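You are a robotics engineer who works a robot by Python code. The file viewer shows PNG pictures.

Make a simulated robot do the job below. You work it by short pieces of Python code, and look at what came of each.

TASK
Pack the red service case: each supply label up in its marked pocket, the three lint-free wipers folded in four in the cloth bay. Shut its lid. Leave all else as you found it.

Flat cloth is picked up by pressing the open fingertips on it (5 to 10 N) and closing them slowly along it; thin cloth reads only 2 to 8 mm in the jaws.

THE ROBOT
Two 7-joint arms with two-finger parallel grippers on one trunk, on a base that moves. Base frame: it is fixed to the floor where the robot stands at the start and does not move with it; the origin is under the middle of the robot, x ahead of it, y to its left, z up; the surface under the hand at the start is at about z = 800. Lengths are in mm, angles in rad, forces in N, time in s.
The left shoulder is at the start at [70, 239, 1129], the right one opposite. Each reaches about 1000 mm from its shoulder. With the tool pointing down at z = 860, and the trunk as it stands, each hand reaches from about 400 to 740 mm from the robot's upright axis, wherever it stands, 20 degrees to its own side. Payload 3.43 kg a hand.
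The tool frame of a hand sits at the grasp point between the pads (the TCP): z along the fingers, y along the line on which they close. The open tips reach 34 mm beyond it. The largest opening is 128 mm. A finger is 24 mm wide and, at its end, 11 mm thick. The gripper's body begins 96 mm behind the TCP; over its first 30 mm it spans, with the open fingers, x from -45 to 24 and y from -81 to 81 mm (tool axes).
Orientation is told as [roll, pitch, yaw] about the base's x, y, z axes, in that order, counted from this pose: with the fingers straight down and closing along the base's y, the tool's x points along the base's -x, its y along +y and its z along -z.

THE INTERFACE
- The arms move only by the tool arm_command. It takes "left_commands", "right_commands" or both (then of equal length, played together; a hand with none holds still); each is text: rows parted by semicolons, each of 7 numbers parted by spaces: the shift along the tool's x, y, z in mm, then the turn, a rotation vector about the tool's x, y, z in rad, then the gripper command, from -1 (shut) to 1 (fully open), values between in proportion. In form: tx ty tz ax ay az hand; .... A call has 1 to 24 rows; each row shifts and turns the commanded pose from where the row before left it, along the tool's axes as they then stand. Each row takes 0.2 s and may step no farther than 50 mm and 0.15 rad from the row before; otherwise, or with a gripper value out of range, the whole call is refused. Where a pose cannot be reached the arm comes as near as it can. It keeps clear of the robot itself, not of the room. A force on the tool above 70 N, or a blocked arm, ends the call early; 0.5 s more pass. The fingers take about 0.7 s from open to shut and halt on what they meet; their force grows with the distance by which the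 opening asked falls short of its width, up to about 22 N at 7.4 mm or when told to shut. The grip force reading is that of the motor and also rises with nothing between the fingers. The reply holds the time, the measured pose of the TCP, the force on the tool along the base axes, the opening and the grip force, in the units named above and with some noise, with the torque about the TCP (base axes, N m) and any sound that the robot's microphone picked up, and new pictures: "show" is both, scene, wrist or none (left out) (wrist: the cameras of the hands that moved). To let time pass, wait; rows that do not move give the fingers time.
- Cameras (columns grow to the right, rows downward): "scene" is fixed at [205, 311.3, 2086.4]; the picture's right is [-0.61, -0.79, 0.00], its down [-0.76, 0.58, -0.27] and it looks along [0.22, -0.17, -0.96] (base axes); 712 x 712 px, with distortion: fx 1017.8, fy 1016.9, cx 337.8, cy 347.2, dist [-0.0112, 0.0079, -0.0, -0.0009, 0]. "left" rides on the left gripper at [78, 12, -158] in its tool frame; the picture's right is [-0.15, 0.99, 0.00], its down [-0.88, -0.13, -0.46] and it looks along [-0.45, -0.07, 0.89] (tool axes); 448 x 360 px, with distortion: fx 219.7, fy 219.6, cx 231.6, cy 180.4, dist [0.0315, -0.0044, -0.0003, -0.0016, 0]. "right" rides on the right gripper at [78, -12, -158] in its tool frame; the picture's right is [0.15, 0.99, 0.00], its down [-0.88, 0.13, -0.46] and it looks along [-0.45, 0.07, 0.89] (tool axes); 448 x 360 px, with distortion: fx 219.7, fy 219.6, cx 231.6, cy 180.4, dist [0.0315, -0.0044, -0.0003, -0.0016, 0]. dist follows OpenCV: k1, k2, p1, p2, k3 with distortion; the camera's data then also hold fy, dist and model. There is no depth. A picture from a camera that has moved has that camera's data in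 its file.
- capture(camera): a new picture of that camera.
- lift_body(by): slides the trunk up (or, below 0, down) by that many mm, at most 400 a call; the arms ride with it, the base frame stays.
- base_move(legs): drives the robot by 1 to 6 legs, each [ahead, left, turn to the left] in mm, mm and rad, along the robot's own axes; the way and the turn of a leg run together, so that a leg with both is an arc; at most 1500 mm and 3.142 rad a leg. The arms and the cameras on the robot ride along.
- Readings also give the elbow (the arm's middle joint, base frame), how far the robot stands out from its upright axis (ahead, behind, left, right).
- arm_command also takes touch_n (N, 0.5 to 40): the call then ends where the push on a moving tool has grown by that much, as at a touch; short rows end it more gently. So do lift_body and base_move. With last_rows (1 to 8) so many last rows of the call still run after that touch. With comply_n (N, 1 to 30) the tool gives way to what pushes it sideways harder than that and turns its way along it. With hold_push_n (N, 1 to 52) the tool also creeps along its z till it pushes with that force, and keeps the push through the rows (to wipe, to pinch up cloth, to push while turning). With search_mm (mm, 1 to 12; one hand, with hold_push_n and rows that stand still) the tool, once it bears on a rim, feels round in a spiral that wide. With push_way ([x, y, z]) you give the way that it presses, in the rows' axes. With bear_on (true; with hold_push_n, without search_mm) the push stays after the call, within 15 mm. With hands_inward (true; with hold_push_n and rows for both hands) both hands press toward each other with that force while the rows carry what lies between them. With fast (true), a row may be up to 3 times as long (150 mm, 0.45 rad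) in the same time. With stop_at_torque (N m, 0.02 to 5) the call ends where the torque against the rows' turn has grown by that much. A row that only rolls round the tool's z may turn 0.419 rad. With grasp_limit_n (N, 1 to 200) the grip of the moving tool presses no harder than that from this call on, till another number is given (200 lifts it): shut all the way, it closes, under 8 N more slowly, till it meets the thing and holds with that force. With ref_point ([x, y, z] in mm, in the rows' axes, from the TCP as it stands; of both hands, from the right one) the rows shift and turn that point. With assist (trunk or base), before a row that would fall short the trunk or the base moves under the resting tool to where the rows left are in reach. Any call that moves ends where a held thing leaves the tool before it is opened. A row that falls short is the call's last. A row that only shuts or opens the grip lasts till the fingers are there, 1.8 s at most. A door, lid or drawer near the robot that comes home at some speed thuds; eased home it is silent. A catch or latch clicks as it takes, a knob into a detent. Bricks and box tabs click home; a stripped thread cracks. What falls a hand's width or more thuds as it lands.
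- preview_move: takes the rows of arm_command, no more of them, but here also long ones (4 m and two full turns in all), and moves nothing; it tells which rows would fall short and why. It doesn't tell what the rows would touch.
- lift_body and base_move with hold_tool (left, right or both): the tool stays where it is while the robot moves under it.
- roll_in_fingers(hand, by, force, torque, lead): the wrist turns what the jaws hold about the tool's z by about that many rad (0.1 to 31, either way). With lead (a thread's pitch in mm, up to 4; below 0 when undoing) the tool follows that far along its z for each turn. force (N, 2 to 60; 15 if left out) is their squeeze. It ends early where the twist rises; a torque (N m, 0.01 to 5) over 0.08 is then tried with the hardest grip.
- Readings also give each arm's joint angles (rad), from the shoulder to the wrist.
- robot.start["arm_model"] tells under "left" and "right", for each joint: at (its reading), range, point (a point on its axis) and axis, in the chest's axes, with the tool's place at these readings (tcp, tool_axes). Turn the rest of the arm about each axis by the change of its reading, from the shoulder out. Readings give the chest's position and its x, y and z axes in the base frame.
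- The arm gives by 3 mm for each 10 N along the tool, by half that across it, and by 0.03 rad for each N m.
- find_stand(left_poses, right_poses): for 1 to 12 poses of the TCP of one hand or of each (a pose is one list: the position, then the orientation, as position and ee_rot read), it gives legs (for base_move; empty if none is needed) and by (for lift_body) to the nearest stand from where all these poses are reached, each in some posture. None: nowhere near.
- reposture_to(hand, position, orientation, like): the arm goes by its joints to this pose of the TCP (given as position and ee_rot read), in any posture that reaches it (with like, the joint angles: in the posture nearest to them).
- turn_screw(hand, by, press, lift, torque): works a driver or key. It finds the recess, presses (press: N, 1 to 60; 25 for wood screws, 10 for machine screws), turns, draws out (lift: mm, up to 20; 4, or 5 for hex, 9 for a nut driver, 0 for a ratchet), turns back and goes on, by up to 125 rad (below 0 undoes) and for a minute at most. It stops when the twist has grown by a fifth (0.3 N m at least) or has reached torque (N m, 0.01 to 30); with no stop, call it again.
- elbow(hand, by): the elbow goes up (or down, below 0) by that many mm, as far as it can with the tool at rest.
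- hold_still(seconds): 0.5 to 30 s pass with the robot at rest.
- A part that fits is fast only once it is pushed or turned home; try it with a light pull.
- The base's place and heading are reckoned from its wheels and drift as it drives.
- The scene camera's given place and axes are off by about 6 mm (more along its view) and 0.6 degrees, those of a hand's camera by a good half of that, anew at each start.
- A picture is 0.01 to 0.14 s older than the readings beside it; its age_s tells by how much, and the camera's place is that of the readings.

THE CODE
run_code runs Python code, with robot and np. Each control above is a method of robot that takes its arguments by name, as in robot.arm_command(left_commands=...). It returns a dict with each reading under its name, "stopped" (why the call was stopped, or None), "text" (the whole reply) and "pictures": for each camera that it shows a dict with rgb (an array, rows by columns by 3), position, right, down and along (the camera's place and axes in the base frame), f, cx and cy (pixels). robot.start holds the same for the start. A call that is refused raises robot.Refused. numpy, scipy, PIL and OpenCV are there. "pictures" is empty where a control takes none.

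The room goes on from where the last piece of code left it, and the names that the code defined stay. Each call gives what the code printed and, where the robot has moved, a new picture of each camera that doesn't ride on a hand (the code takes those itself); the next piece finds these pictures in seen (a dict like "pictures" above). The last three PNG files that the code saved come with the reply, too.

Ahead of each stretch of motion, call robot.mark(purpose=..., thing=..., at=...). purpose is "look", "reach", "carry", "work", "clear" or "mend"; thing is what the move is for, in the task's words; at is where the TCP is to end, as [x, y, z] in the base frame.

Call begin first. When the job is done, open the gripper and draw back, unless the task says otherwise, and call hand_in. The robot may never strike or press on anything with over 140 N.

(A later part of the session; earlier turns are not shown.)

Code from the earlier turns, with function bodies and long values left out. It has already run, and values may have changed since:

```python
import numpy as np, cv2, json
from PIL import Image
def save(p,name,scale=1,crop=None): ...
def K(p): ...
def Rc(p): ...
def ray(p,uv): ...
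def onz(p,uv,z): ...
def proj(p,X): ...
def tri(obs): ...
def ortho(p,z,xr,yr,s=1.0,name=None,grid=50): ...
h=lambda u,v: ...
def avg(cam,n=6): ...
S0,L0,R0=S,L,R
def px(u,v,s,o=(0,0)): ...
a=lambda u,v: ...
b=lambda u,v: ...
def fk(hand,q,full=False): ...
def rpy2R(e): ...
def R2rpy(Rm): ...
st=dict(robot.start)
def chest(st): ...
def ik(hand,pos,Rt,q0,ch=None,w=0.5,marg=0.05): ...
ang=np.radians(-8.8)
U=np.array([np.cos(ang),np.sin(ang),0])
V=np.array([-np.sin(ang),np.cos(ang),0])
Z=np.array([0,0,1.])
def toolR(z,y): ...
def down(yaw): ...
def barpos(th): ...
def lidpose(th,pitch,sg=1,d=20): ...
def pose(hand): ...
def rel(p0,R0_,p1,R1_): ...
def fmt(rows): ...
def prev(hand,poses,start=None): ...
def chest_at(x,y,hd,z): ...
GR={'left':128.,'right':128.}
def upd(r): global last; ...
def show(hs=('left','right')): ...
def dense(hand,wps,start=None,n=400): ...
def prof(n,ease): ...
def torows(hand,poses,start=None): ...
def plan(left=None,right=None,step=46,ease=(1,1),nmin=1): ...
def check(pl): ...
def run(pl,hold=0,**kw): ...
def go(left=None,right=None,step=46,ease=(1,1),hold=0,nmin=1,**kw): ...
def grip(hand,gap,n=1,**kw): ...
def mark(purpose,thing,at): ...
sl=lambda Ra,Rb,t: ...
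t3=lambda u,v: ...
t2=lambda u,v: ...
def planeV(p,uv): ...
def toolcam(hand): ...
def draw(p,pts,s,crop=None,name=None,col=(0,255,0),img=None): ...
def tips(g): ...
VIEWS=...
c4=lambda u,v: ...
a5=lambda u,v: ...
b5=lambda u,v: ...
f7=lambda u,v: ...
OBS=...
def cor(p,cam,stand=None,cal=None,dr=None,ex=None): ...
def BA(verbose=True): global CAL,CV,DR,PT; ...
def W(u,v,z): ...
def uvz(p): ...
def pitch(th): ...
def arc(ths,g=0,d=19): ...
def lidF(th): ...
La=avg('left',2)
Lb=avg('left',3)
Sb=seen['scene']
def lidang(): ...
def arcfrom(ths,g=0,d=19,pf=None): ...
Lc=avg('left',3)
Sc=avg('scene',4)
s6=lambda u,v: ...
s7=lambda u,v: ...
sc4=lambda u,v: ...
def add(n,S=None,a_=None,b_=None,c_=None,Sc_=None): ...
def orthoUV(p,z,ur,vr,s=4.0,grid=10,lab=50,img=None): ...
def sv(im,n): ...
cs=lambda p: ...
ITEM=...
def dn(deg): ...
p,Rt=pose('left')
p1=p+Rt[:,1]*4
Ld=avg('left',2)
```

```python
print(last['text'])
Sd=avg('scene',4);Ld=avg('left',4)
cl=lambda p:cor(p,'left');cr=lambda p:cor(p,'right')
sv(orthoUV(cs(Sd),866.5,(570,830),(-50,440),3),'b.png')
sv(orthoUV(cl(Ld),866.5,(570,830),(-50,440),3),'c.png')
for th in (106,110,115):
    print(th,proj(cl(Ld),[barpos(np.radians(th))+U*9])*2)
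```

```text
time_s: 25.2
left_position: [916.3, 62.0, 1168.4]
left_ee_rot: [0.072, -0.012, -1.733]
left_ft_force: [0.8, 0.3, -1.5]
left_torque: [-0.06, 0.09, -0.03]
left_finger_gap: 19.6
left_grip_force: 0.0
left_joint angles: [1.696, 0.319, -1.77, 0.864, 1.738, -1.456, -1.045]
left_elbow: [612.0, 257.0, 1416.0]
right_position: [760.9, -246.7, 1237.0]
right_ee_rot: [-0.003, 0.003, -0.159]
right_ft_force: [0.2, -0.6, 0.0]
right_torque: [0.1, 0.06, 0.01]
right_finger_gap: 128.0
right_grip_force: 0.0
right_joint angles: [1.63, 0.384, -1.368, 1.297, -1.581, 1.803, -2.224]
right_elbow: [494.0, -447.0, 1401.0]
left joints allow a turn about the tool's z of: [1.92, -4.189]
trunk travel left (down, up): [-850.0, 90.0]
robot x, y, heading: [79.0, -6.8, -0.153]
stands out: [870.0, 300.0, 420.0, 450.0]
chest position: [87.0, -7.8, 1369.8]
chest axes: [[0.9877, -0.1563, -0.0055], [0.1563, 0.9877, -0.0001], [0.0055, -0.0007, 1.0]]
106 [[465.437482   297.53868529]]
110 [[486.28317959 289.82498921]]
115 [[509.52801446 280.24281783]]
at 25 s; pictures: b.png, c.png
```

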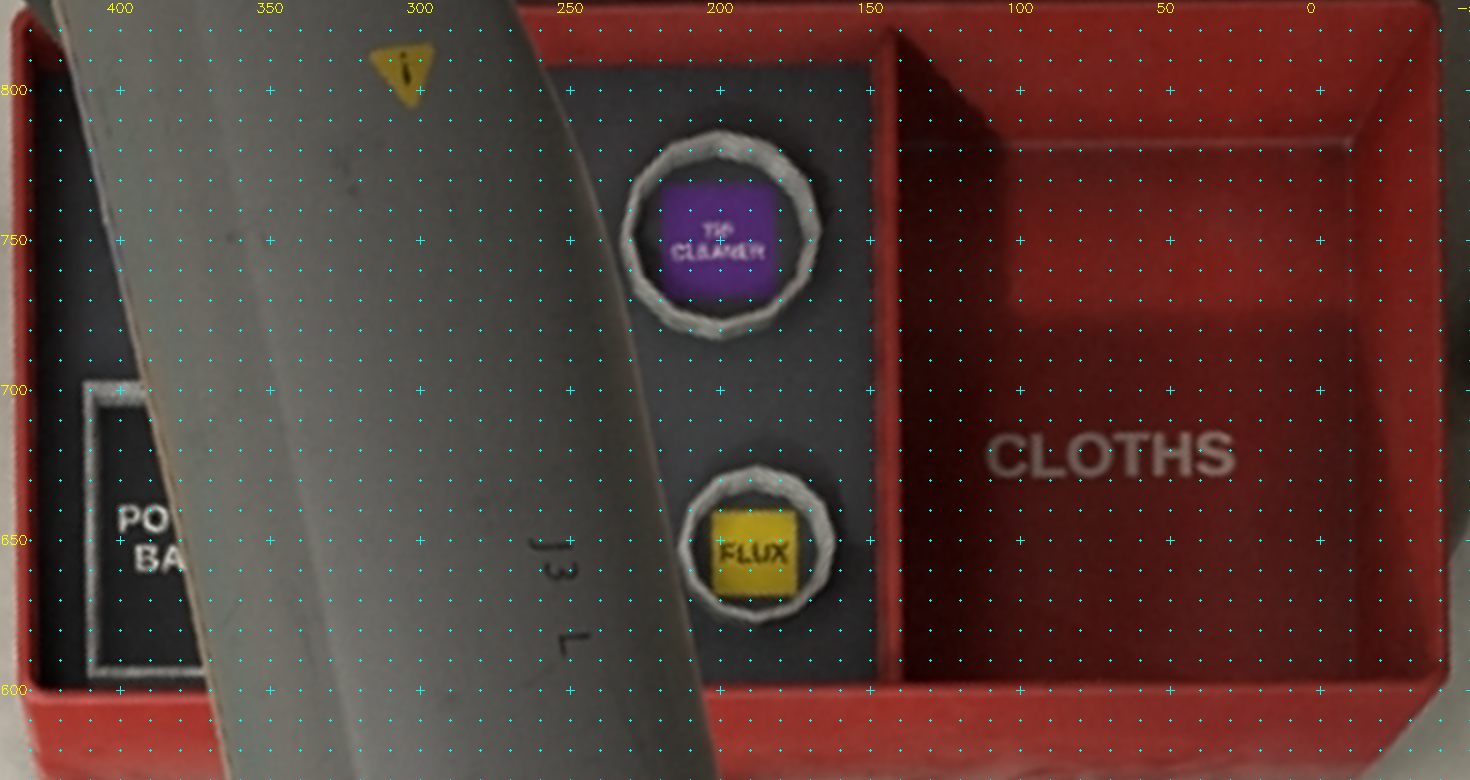

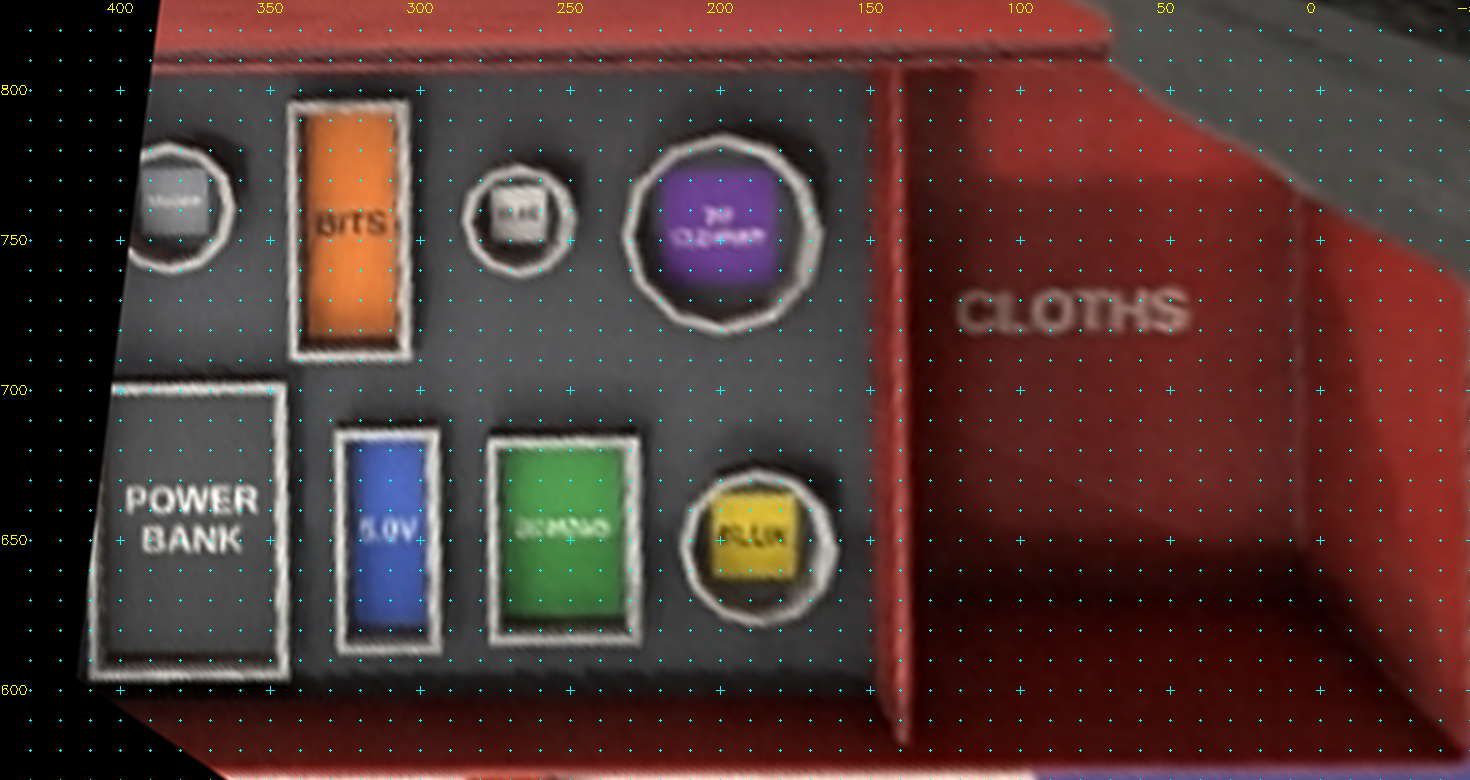

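```python
for n,pp in {'BITS':(753.2,323.5),'GLUE':(756.3,267.0),'TIP CLEANER':(752.3,199.4),'SOLDER':(760.6,383.2),'POWER BANK':(653.2,378.0),'5.0V':(650.0,310.8),'SCREWS':(650.1,252.1),'FLUX':(647.6,187.6)}.items(): ITEM[n]['p']=pp
it=ITEM['BITS'];Rg=dn(it['a']);p,Rt=pose('left')
mark('reach','BITS',W(*it['c'],it['tz']+34))
go(left=[(W(800,205,1175),sl(Rt,Rg,.15),25),(W(600,250,1060),sl(Rt,Rg,.7),45),(W(*it['c'],895),Rg,52)]);show(['left'])
Le=avg('left',3);Se=avg('scene',2)
def marks(p,z,c,s=6,half=60):
    im=orthoUV(p,z,(c[0]-half,c[0]+half),(c[1]-half,c[1]+half),s,10,50)
    cv2.drawMarker(im,(int(half*s),int(half*s)),(255,0,255),0,25,1);return im
sv(marks(cl(Le),820,it['c']),'a.png');save(Le,'b.png',2)
```

```text
left [529.2, 183.8, 893.9] [-0.007, 0.004, 0.038] F [0.2, 0.4, -0.6] T [-0.08, 0.02, 0.01] gap 51.8 gf 0.0 q [1.37, 0.878, -2.105, 2.194, 1.016, -1.11, 1.679] el [517.0, 482.0, 1295.0]
t 29.4 stopped None []
at 29 s; pictures: scene, a.png, b.png
```

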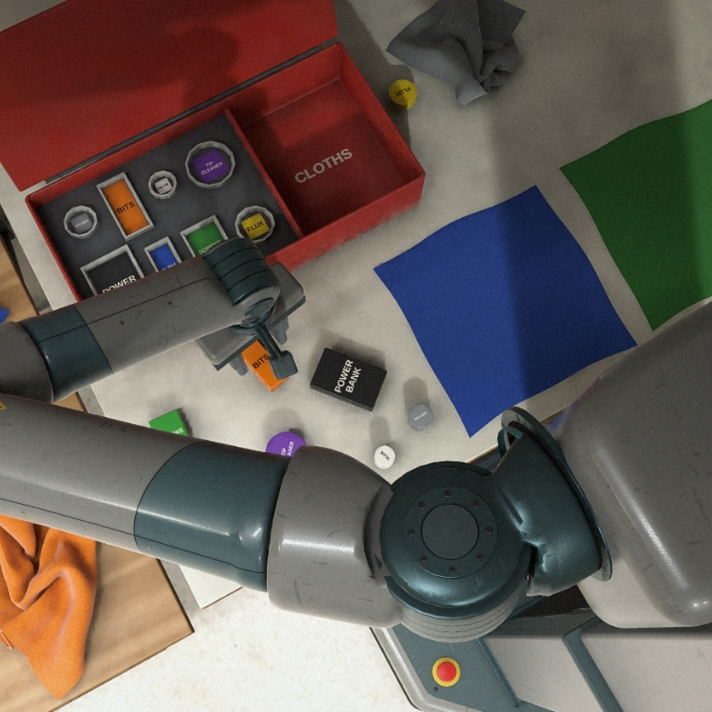

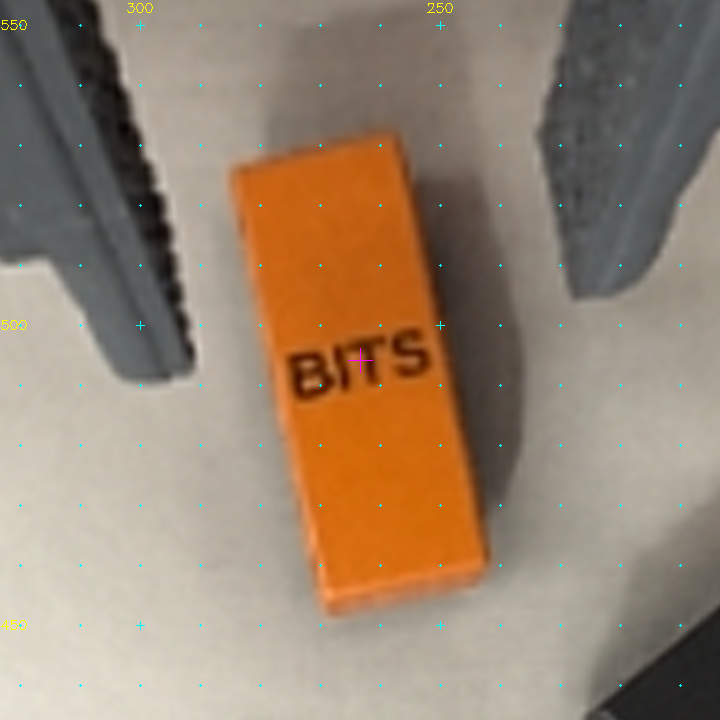

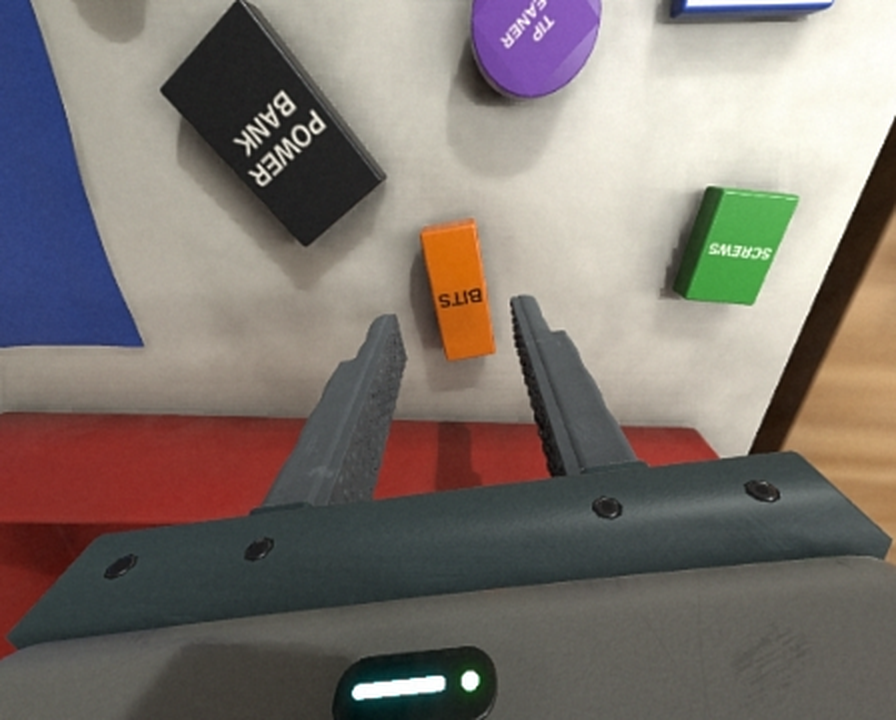

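```python
def close(hand,lim=10): return grip(hand,0,grasp_limit_n=lim)
def carry(hand,n,pa=0.2,hov=14):
    it=ITEM[n];p,Rt=pose(hand);c=uvz(p);Rp=dn(pa);pu,pv=it['p'];zf=it['tz']+34+60
    mark('carry',n,W(pu,pv,zf))
    # rise, pass the front wall with 30 mm to spare, come down over the pocket
    A_=np.array(c[:2]);B_=np.array([pu,pv]);tw=np.clip((560-c[0])/(pu-c[0]),.35,.7)
    wps=[(p+Z*35,Rt),(W(*(A_+(B_-A_)*tw*.45),945),sl(Rt,Rp,.3)),(W(*(A_+(B_-A_)*max(tw,.6)),975),sl(Rt,Rp,.8)),(W(pu,pv,955),Rp),(W(pu,pv,zf+hov),Rp)]
    return go(**{hand:wps})
go(left=[(W(*it['c'],it['tz']+34),Rg,48)],step=30);show(['left'])
close('left');show(['left']);it['g']=st['left_finger_gap'];it['pg']=uvz(pose('left')[0])
carry('left','BITS');show(['left'])
Lf=avg('left',3)
def chk(p,n,hand='left'):
    it=ITEM[n];c=uvz(pose(hand)[0]);dz=c[2]-it['pg'][2]
    print('tcp',c,'pocket',it['p'])
    sv(np.hstack([marks(p,866.5,it['p']),marks(p,it['top']+dz,it['p'])]),'a.png')
chk(cl(Lf),'BITS');save(Lf,'b.png',2)
```

```text
left [530.8, 182.5, 853.3] [0.023, -0.005, 0.038] F [2.0, 0.1, 30.2] T [0.87, 0.21, 0.06] gap 47.8 gf 0.5 q [1.286, 0.829, -2.105, 2.107, 0.955, -1.096, 1.688] el [522.0, 466.0, 1268.0]
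t 30.6 stopped None []
left [529.7, 182.4, 853.9] [0.007, -0.005, 0.031] F [0.9, 2.5, 29.8] T [0.12, 0.32, -0.01] gap 0.0 gf 6.4 q [1.285, 0.84, -2.101, 2.11, 0.951, -1.084, 1.677] el [519.0, 470.0, 1268.1]
t 33.9 stopped None []
left [793.1, 208.1, 904.9] [-0.007, -0.003, -0.143] F [-0.3, 0.5, -0.2] T [-0.08, -0.04, 0.02] gap 0.0 gf 6.6 q [1.429, 0.679, -1.984, 1.34, 1.573, -1.045, 0.7] el [567.0, 407.0, 1310.0]
t 36.4 stopped None []
tcp [751.9 327.  904.9] pocket (753.2, 323.5)
at 36 s; pictures: scene, a.png, b.png
```

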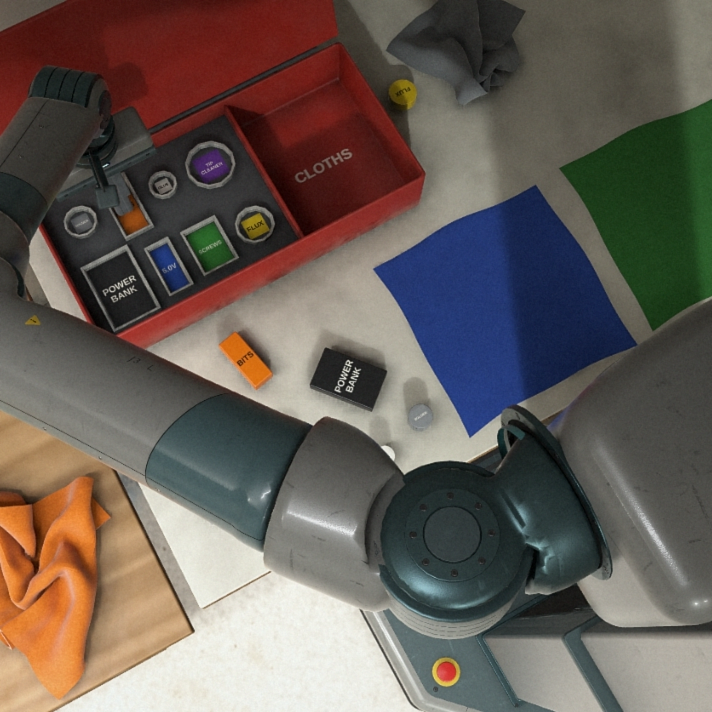

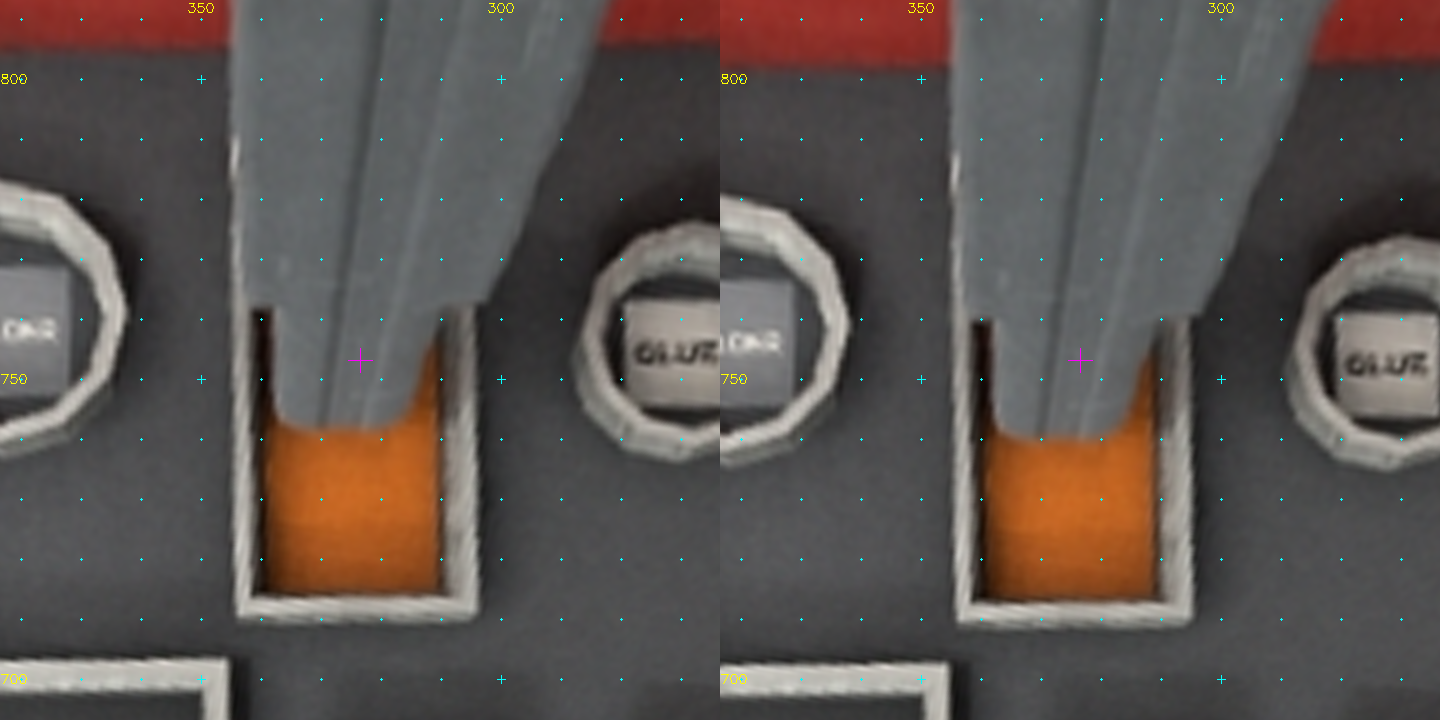

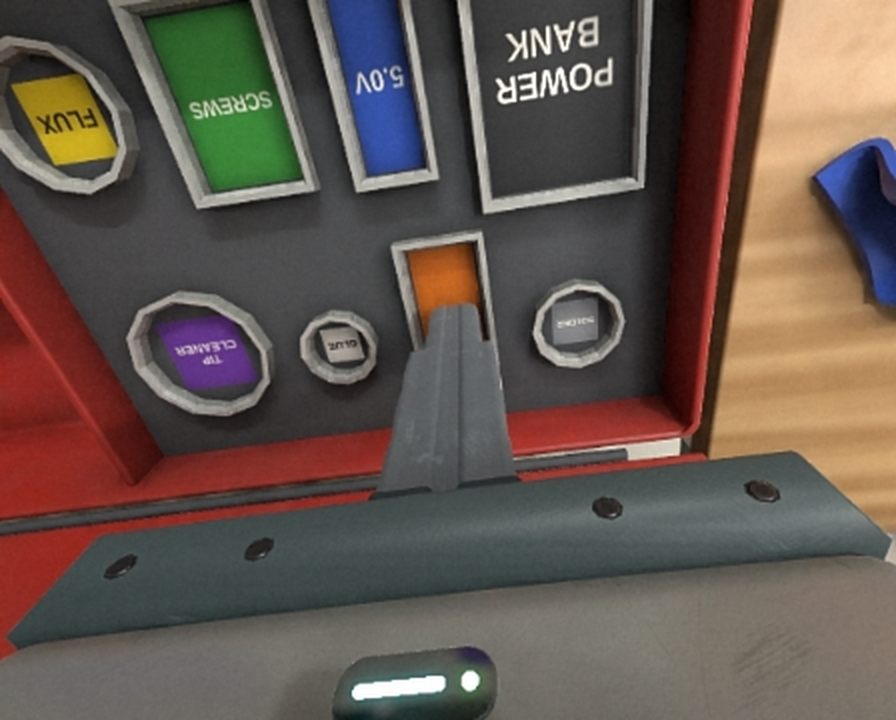

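```python
Sf=avg('scene',4)
sv(np.vstack([orthoUV(cs(Sf),820,(380,560),(70,450),3.5),orthoUV(cs(Se),820,(380,560),(70,450),3.5)]),'a.png')
sv(orthoUV(cl(Lf),866.5,(590,830),(140,440),3.5),'b.png')
print(last['text'][-600:])
```

```text
on: [760.7, -245.8, 1237.3]
right_ee_rot: [-0.003, 0.003, -0.159]
right_ft_force: [0.6, -0.7, 0.1]
right_torque: [0.11, 0.12, 0.0]
right_finger_gap: 128.0
right_grip_force: 0.2
right_joint angles: [1.627, 0.384, -1.37, 1.297, -1.583, 1.799, -2.224]
right_elbow: [494.0, -447.0, 1402.0]
left joints allow a turn about the tool's z of: [3.665, -2.269]
trunk travel left (down, up): [-850.0, 90.0]
robot x, y, heading: [79.0, -6.8, -0.153]
stands out: [770.0, 300.0, 570.0, 450.0]
chest position: [86.4, -6.9, 1372.5]
chest axes: [[0.9877, -0.1563, -0.005], [0.1563, 0.9877, -0.0007], [0.005, 0.0, 1.0]]
at 36 s; pictures: a.png, b.png
```

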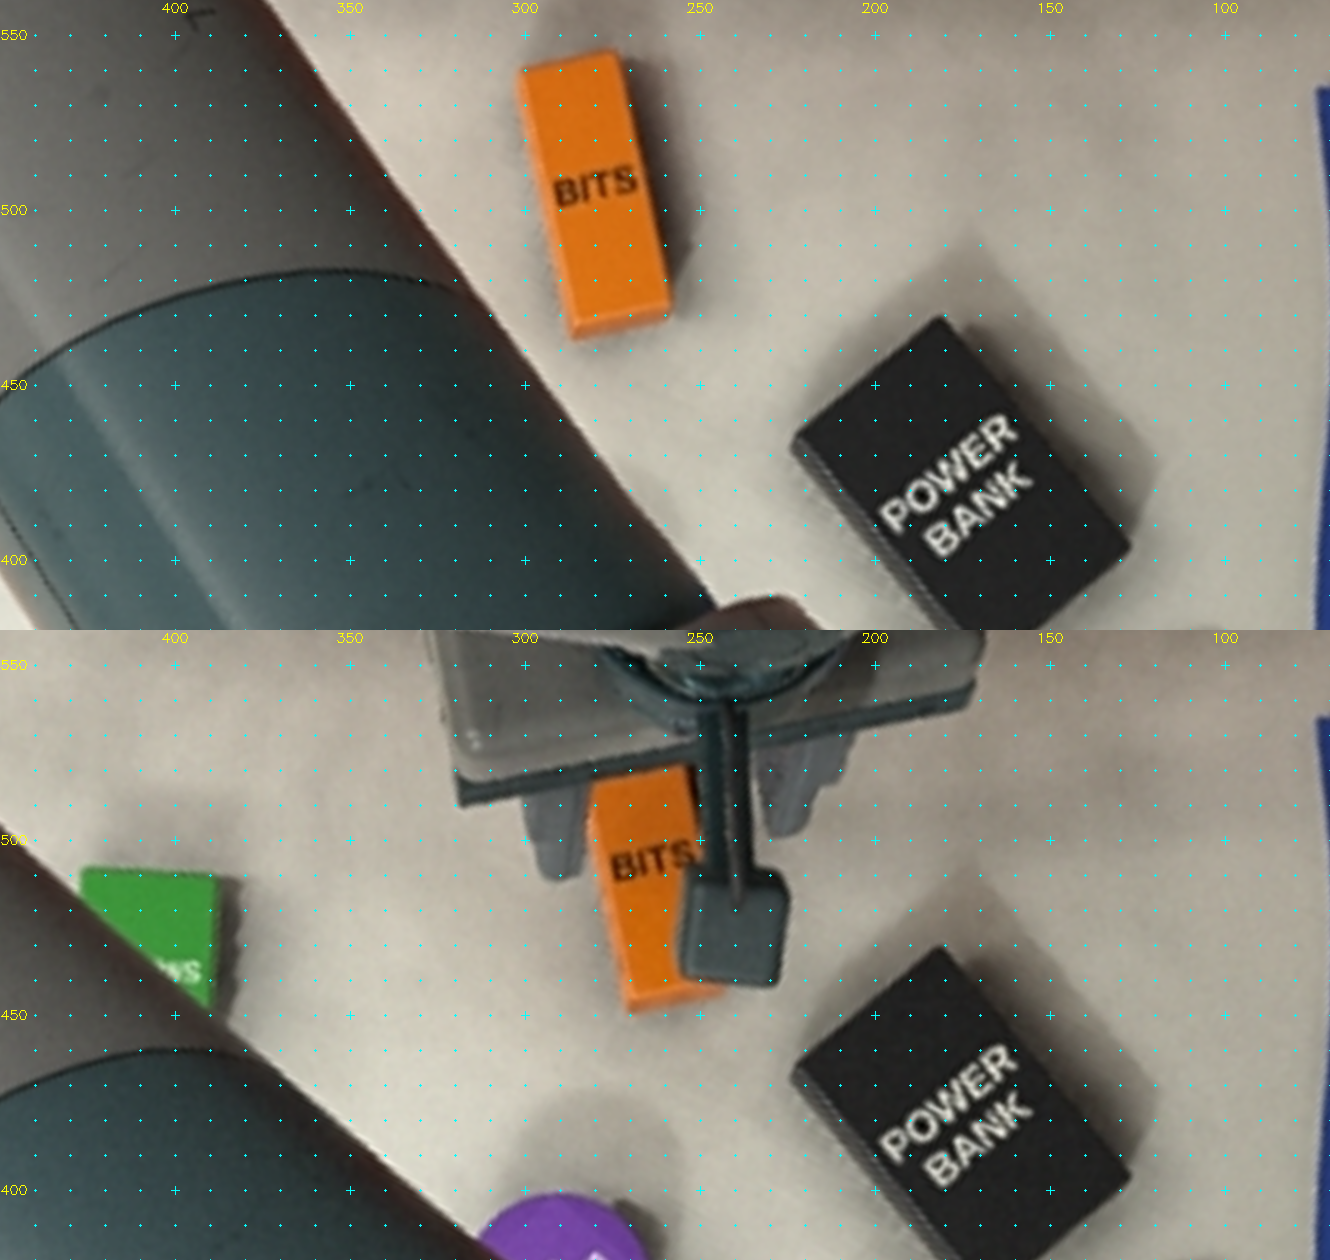

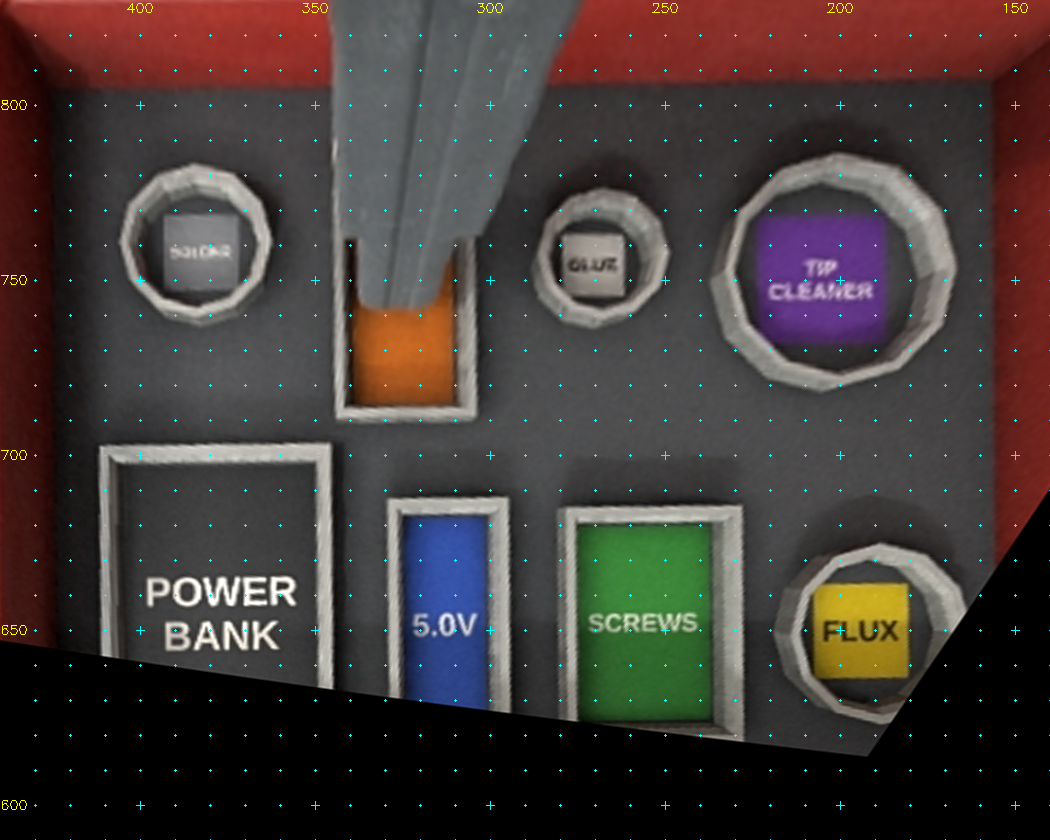

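```python
CMD={}
def spose(hand):
    if hand in CMD and np.linalg.norm(st[hand+'_ft_force'])>3.0: return CMD[hand]
    return pose(hand)
def torows(hand,poses,start=None):
    p0,R0_=start or spose(hand);rows=[]
    for p,Rt,g in poses:
        rows.append(np.r_[rel(p0,R0_,p,Rt),np.clip(g/64-1,-1,1)]);p0,R0_=p,Rt
    return rows
def run(pl,hold=0,**kw):
    rows={hd:torows(hd,ps+[ps[-1]]*hold) for hd,ps in pl.items()};n=len(list(rows.values())[0])
    k=int(np.ceil(n/24));m=int(np.ceil(n/k))
    for i in range(0,n,m):
        r=upd(robot.arm_command(**{hd+'_commands':fmt(rr[i:i+m]) for hd,rr in rows.items()},**kw))
        for hd,rr in rows.items(): GR[hd]=(rr[i:i+m][-1][6]+1)*64
        if r['stopped']: print('STOP',r['stopped'][:110]);break
    for hd,ps in pl.items():
        if r['stopped'] or 'hold_push_n' in kw or 'comply_n' in kw: CMD.pop(hd,None)
        else: CMD[hd]=ps[-1][:2]
    return r
LEN={'BITS':74.5,'SCREWS':56,'POWER BANK':86.5,'5.0V':62}
for n,it in ITEM.items(): it.setdefault('c0',it['c']);it.setdefault('a0',it['a'])
ITEM['BITS']['c0']=(494.1,263.4)
def locate(p,n,guess=None,dz=0,a=None,rng=32,dbg=False):
    it=ITEM[n];g=guess if guess is not None else it['c'];a=it['a'] if a is None else a;s=3
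    Lh=LEN.get(n,it['w'])/2;H=int(np.ceil(np.hypot(Lh,it['w']/2)))+2
    T=orthoUV(cs(S0),it['top'],(it['c0'][0]-H,it['c0'][0]+H),(it['c0'][1]-H,it['c0'][1]+H),s,0).astype('f4')
    I=orthoUV(p,it['top']+dz,(g[0]-H-rng,g[0]+H+rng),(g[1]-H-rng,g[1]+H+rng),s,0).astype('f4');I=cv2.GaussianBlur(I,(0,0),1.2)
    yy,xx=np.mgrid[:T.shape[0],:T.shape[1]];du=H-yy/s;dv=H-xx/s;a0=np.radians(it['a0'])
    lu=du*np.cos(a0)+dv*np.sin(a0);lv=-du*np.sin(a0)+dv*np.cos(a0)
    M=((np.abs(lu)<Lh+2)&(np.abs(lv)<it['w']/2+.5)) if n in LEN else (np.hypot(du,dv)<it['w']/2+1)
    best=(-9,)
    for da in np.arange(-12,12.1,1):
        A=cv2.getRotationMatrix2D((H*s,H*s),a-it['a0']+da,1)
        Tr=cv2.warpAffine(T,A,T.shape[1::-1]);Mr=cv2.warpAffine(M.astype('u1'),A,T.shape[1::-1])
        r=np.nan_to_num(cv2.matchTemplate(I,Tr,cv2.TM_CCOEFF_NORMED,mask=Mr),nan=-1,posinf=-1,neginf=-1);_,mx,_,loc=cv2.minMaxLoc(r)
        if mx>best[0]: best=(mx,g[0]+rng-loc[1]/s,g[1]+rng-loc[0]/s,a+da)
    return np.array(best)
print(locate(cl(Le),'BITS'),locate(cs(Sf),'BITS'),[locate(cl(Le),n) for n in('SCREWS','POWER BANK')])
it=ITEM['BITS'];r_=locate(cs(Sf),'BITS');it['c']=tuple(r_[1:3]);it['a']=r_[3]
def hoverz(it): return it['top']+12+34
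def toitem(hand,n,purpose='reach',op=22):
    it=ITEM[n];p,Rt=pose(hand);c=uvz(p);Rg=dn(it['a']);A_=np.array(c[:2]);B_=np.array(it['c']);g=it['w']+op
    mark(purpose,n,W(*it['c'],it['tz']+34))
    tw=np.clip((c[0]-560)/(c[0]-B_[0]),.3,.75)
    wps=[(W(*A_,945),Rt,GR[hand]),(W(*(A_+(B_-A_)*tw*.5),968),sl(Rt,Rg,.25),g),(W(*(A_+(B_-A_)*max(tw,.55)),955),sl(Rt,Rg,.7),g),(W(*B_,hoverz(it)+22),Rg,g),(W(*B_,hoverz(it)),Rg,g)]
    return go(**{hand:wps})
def look(hand,k=2): return cor(avg(hand,k),hand)
def atitem(hand,n):
    it=ITEM[n];p=look(hand);r=locate(p,n);print('seen',r.round(2),'expected',np.round(it['c'],1),it['a'],'tcp',uvz(pose(hand)[0]));it['seen']=r
    sv(marks(p,it['top'],it['c'],4,55),'a.png');return r
toitem('left','BITS','mend');show(['left']);atitem('left','BITS')
```

```text
[  0.93997264 493.43333333 263.4         10.9       ] [  0.96002162 506.76666667 279.73333333  10.9       ] [array([  0.84061748, 463.53333333, 408.56666667,  -2.5       ]), array([  0.93078953, 420.        , 175.26666667,  39.5       ])]
left [543.1, 199.4, 865.7] [0.0, 0.002, 0.038] F [0.0, -0.2, -0.8] T [0.04, -0.01, 0.01] gap 50.8 gf 0.1 q [1.346, 0.878, -2.135, 2.108, 1.004, -1.049, 1.623] el [515.0, 483.0, 1287.0]
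t 38.9 stopped None []
seen [  0.93 505.77 279.73  10.9 ] expected [506.8 279.7] 10.9 tcp [506.2 280.1 865.7]
at 39 s; pictures: scene, a.png
```

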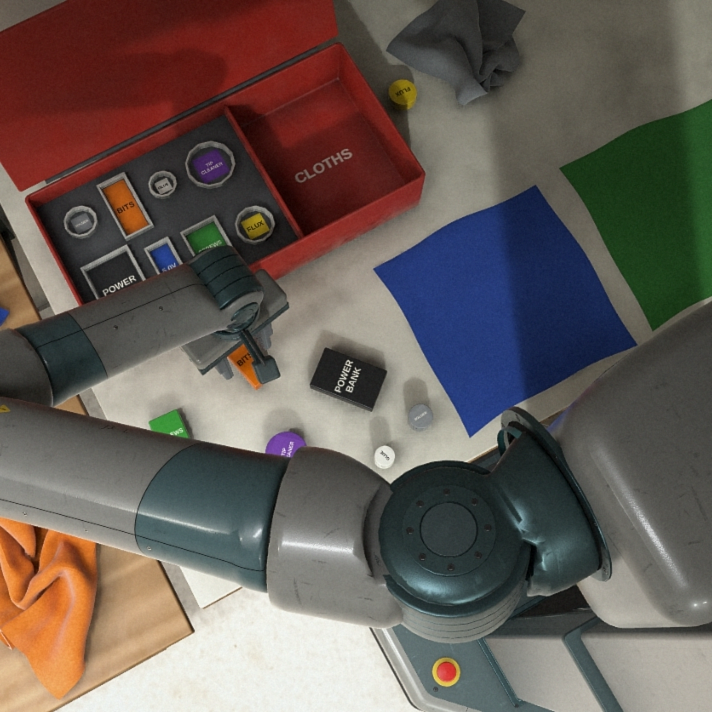

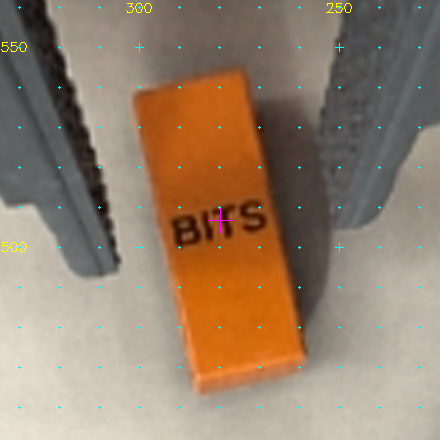

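```python
def pick(hand,n,c=None,a=None):
    it=ITEM[n];r=it['seen'];c=r[1:3] if c is None else c;a=(r[3] if n in LEN else it['a']) if a is None else a;Rg=dn(a)
    mark('reach',n,W(*c,it['tz']+34))
    r=go(**{hand:[(W(*c,it['top']+34+2),Rg,it['w']+20),(W(*c,it['tz']+34),Rg,it['w']+14)]},step=14,touch_n=5)
    if r['stopped']: show([hand]);raise RuntimeError('touched on the way down')
    close(hand);g=st[hand+'_finger_gap'];it['g']=g;it['pg']=uvz(pose(hand)[0]);it['Rg']=pose(hand)[1]
    print(n,'gap',g,'gf',st[hand+'_grip_force'],'F',st[hand+'_ft_force'],'tcp',it['pg'],'t',st['time_s'])
    if not(it['w']-4.5<g<it['w']+2.5): raise RuntimeError('grip width wrong')
def athover(hand,n,a=0):
    it=ITEM[n];p=look(hand,3);c=uvz(pose(hand)[0]);dz=c[2]-it['pg'][2]
    r=locate(p,n,c[:2],dz,a,8);it['held']=r
    print('held item',r.round(2),'tcp',c,'pocket',it['p'],'gap',st[hand+'_finger_gap'],'F',st[hand+'_ft_force'],'t',st['time_s'])
    sv(np.hstack([marks(p,866.5,it['p'],5,62),marks(p,it['top']+dz,it['p'],5,62)]),'a.png');return p
pick('left','BITS');carry('left','BITS');_=athover('left','BITS')
```

```text
BITS gap 29.6 gf 8.7 F [-0.2, 0.3, -0.5] tcp [505.9 279.9 842.4] t 41.6
held item [  0.73 753.63 324.37   0.  ] tcp [753.3 324.7 916.1] pocket (753.2, 323.5) gap 29.6 F [0.3, 0.1, -1.3] t 44.2
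at 44 s; pictures: scene, a.png
```

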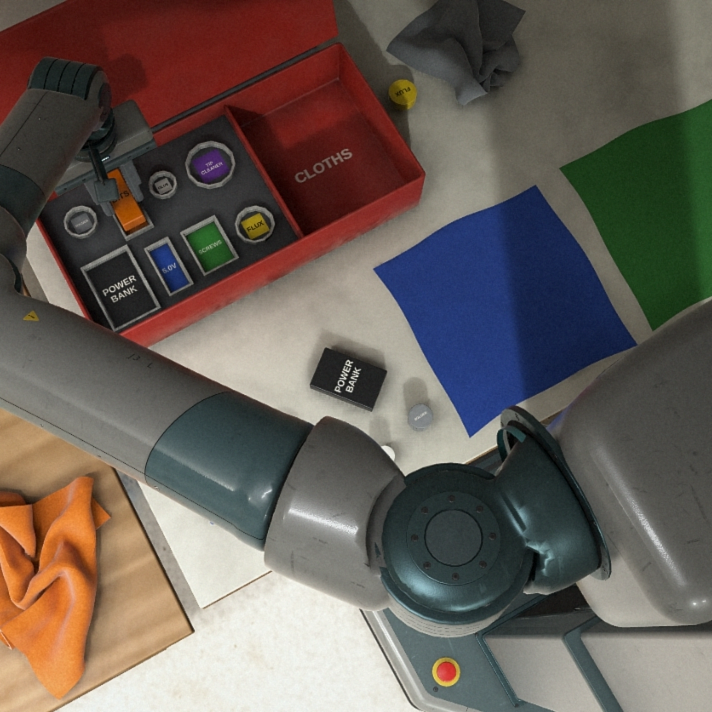

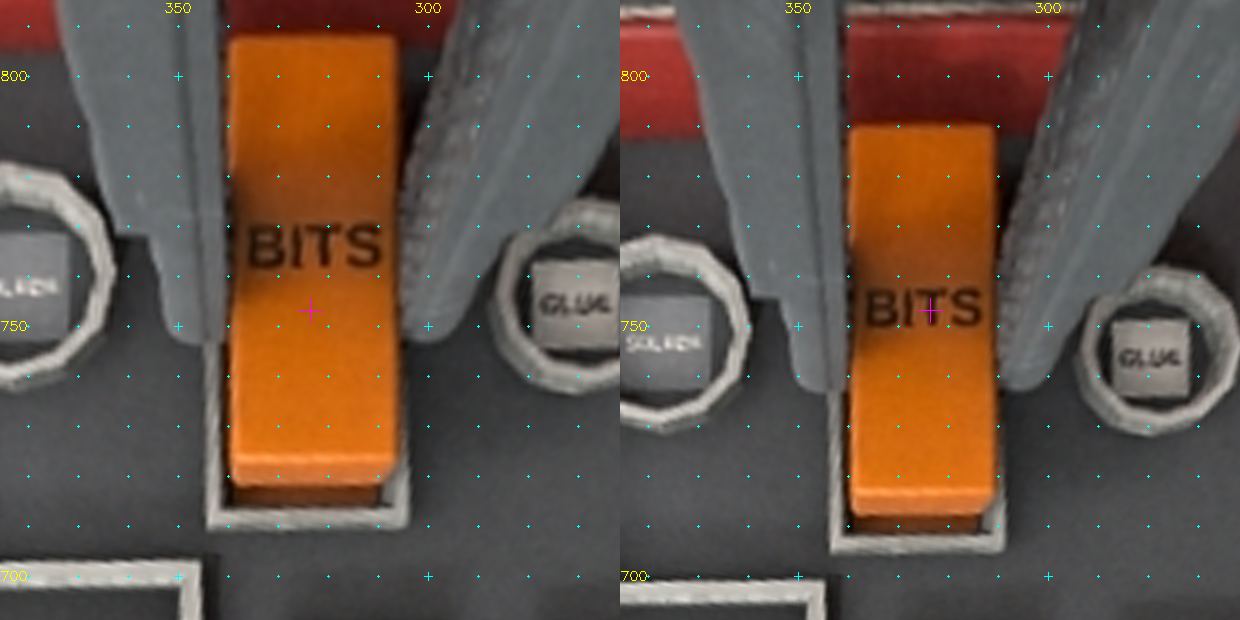

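```python
def place(hand,n,pa=0.2,pc=None,op=9,over=2.5,sh=0):
    it=ITEM[n];p,Rt=pose(hand);c=uvz(p);r=it['held'];pc=np.array(it['p'] if pc is None else pc)
    t=c[:2]+pc-r[1:3];zf=it['pg'][2]+60
    Rp=dn(pa)
    r=go(**{hand:[(W(*t,zf+9),Rp),(W(*t,zf-over),Rp)]},step=7,touch_n=3.5)
    c=uvz(pose(hand)[0]);print('down at',c,'expected z',zf,'F',st[hand+'_ft_force'])
    if c[2]>zf+3.2: raise RuntimeError('stopped high')
    g=it['g']+op;p,Rt=spose(hand)
    mark('clear',n,p+Z*45)
    run({hand:[(p+V*sh*.3,Rt,g),(p+V*sh,Rt,g),(p+V*sh,Rt,g)]})
    print('opened',st[hand+'_finger_gap'],st[hand+'_ft_force'])
    if st[hand+'_finger_gap']<it['g']+3: raise RuntimeError('not open')
place('left','BITS')
toitem('left','SCREWS');atitem('left','SCREWS')
```

```text
STOP stopped in row 4 (left hand): the force on the tool changed by as much as was asked; the commanded pose now li
down at [751.9 324.3 902.5] expected z 902.4 F [0.6, 0.1, -0.1]
opened 38.4 [-0.9, 0.6, -0.2]
seen [  0.84 463.2  409.23  -2.5 ] expected [464.2 408.9] -2.5 tcp [463.5 407.7 861.3]
at 50 s; pictures: scene, a.png
```

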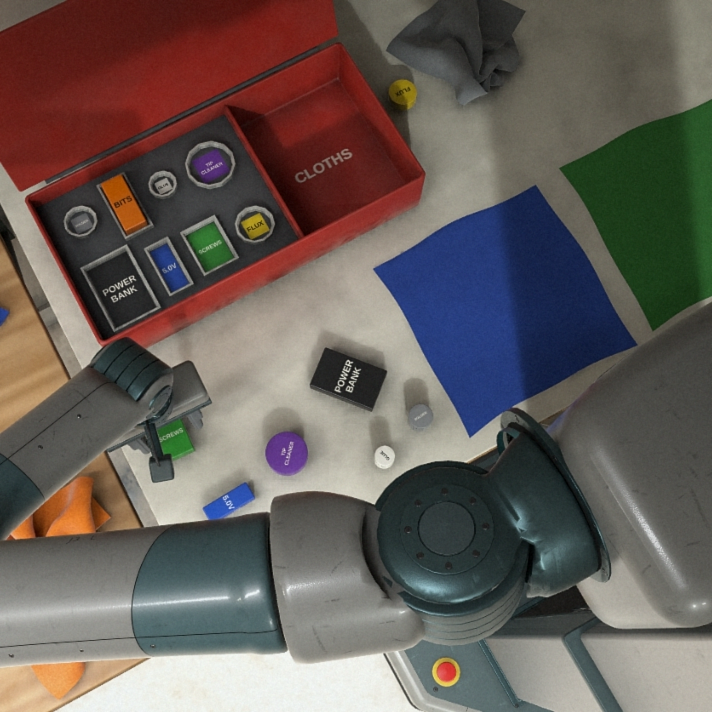

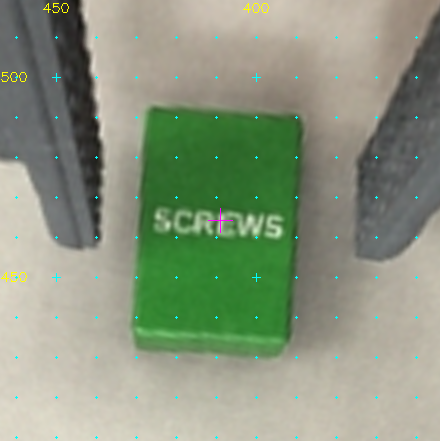

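```python
pick('left','SCREWS');carry('left','SCREWS');_=athover('left','SCREWS')
```

```text
SCREWS gap 39.6 gf 8.6 F [0.2, 0.4, 0.0] tcp [463.5 409.3 840.6] t 52.4
held item [  0.73 650.1  251.63   0.  ] tcp [650.1 252.3 915.6] pocket (650.1, 252.1) gap 39.4 F [0.4, -0.5, -1.3] t 55.0
at 55 s; pictures: scene, a.png
```

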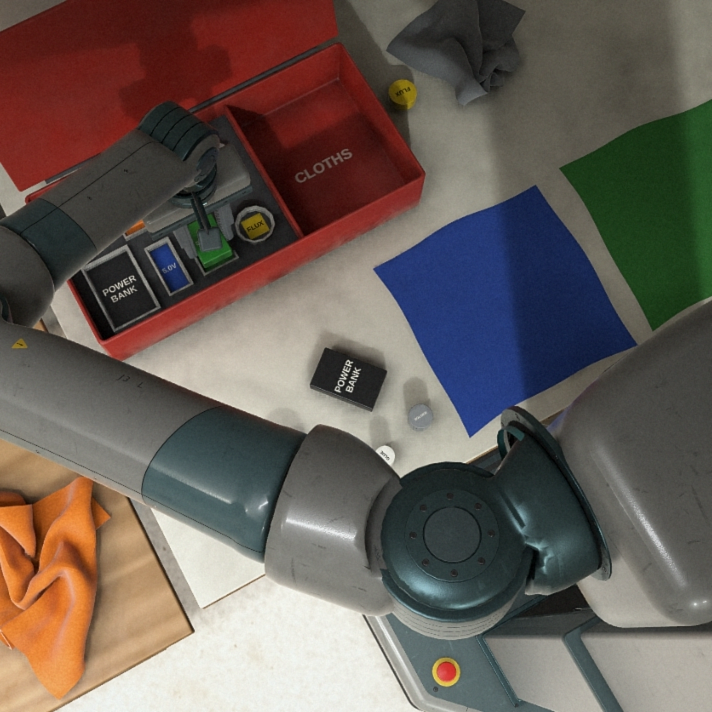

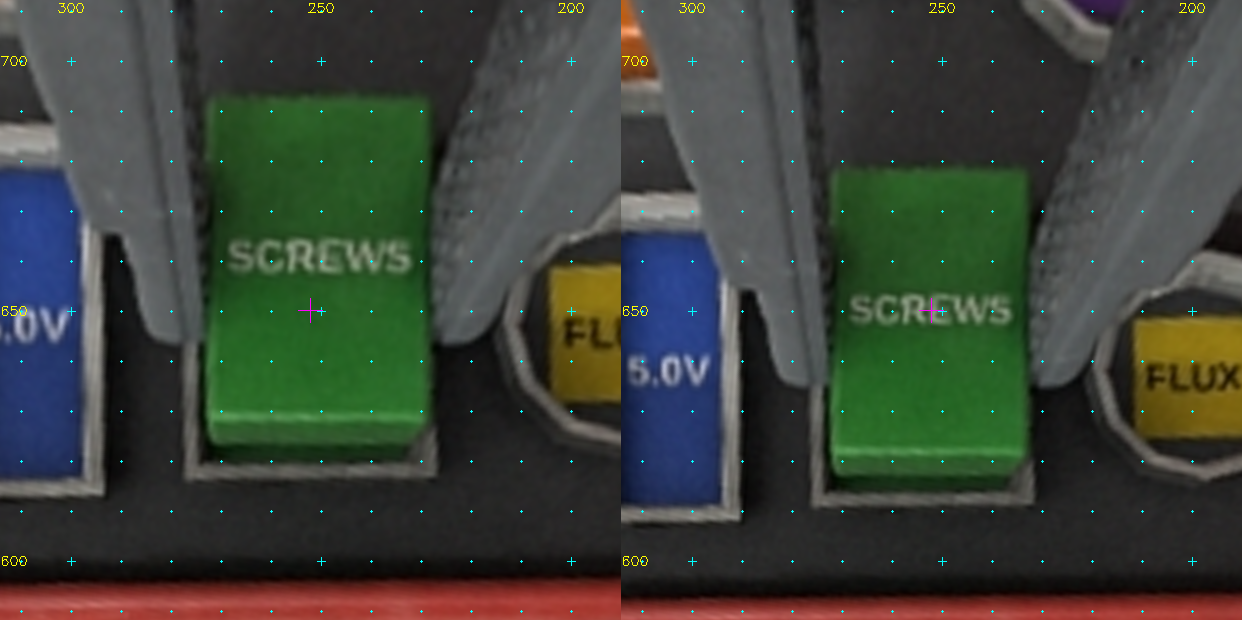

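```python
place('left','SCREWS')
toitem('left','5.0V');show(['left']);atitem('left','5.0V')
```

```text
STOP stopped in row 4 (left hand): the force on the tool changed by as much as was asked; the commanded pose now li
down at [650.4 252.2 902.3] expected z 900.6 F [-0.1, 0.1, -0.1]
opened 48.4 [0.0, 0.2, -0.8]
left [407.3, 325.6, 856.3] [0.002, 0.003, -1.677] F [0.3, 0.0, -1.2] T [0.0, 0.07, 0.0] gap 45.4 gf 0.0 q [1.136, 1.283, -2.173, 2.346, 0.646, -1.028, -0.136] el [374.0, 597.0, 1291.0]
t 61.1 stopped None []
seen [  0.52 351.3  384.1  -89.6 ] expected [353.3 384.1] -87.6 tcp [352.7 384.1 856.3]
at 61 s; pictures: scene, a.png
```

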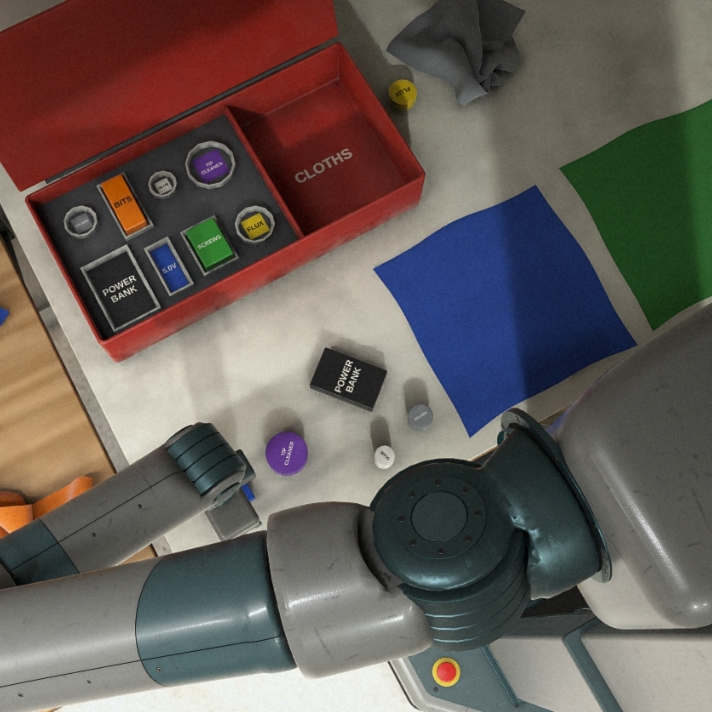

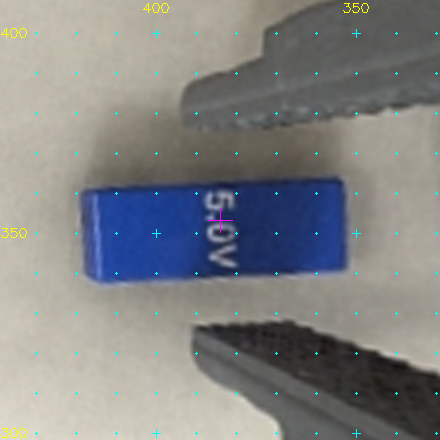

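```python
ITEM['5.0V']['tz']=804
pick('left','5.0V',c=(351.4,383.7),a=-87.6);carry('left','5.0V',hov=18);_=athover('left','5.0V')
```

```text
5.0V gap 23.4 gf 8.6 F [0.8, 0.2, -0.4] tcp [351.6 384.  837.7] t 63.8
held item [  0.48 652.2  311.73  -7.  ] tcp [650.2 311.4 917.6] pocket (650.0, 310.8) gap 23.4 F [0.1, 0.0, -0.8] t 67.2
at 67 s; pictures: scene, a.png
```

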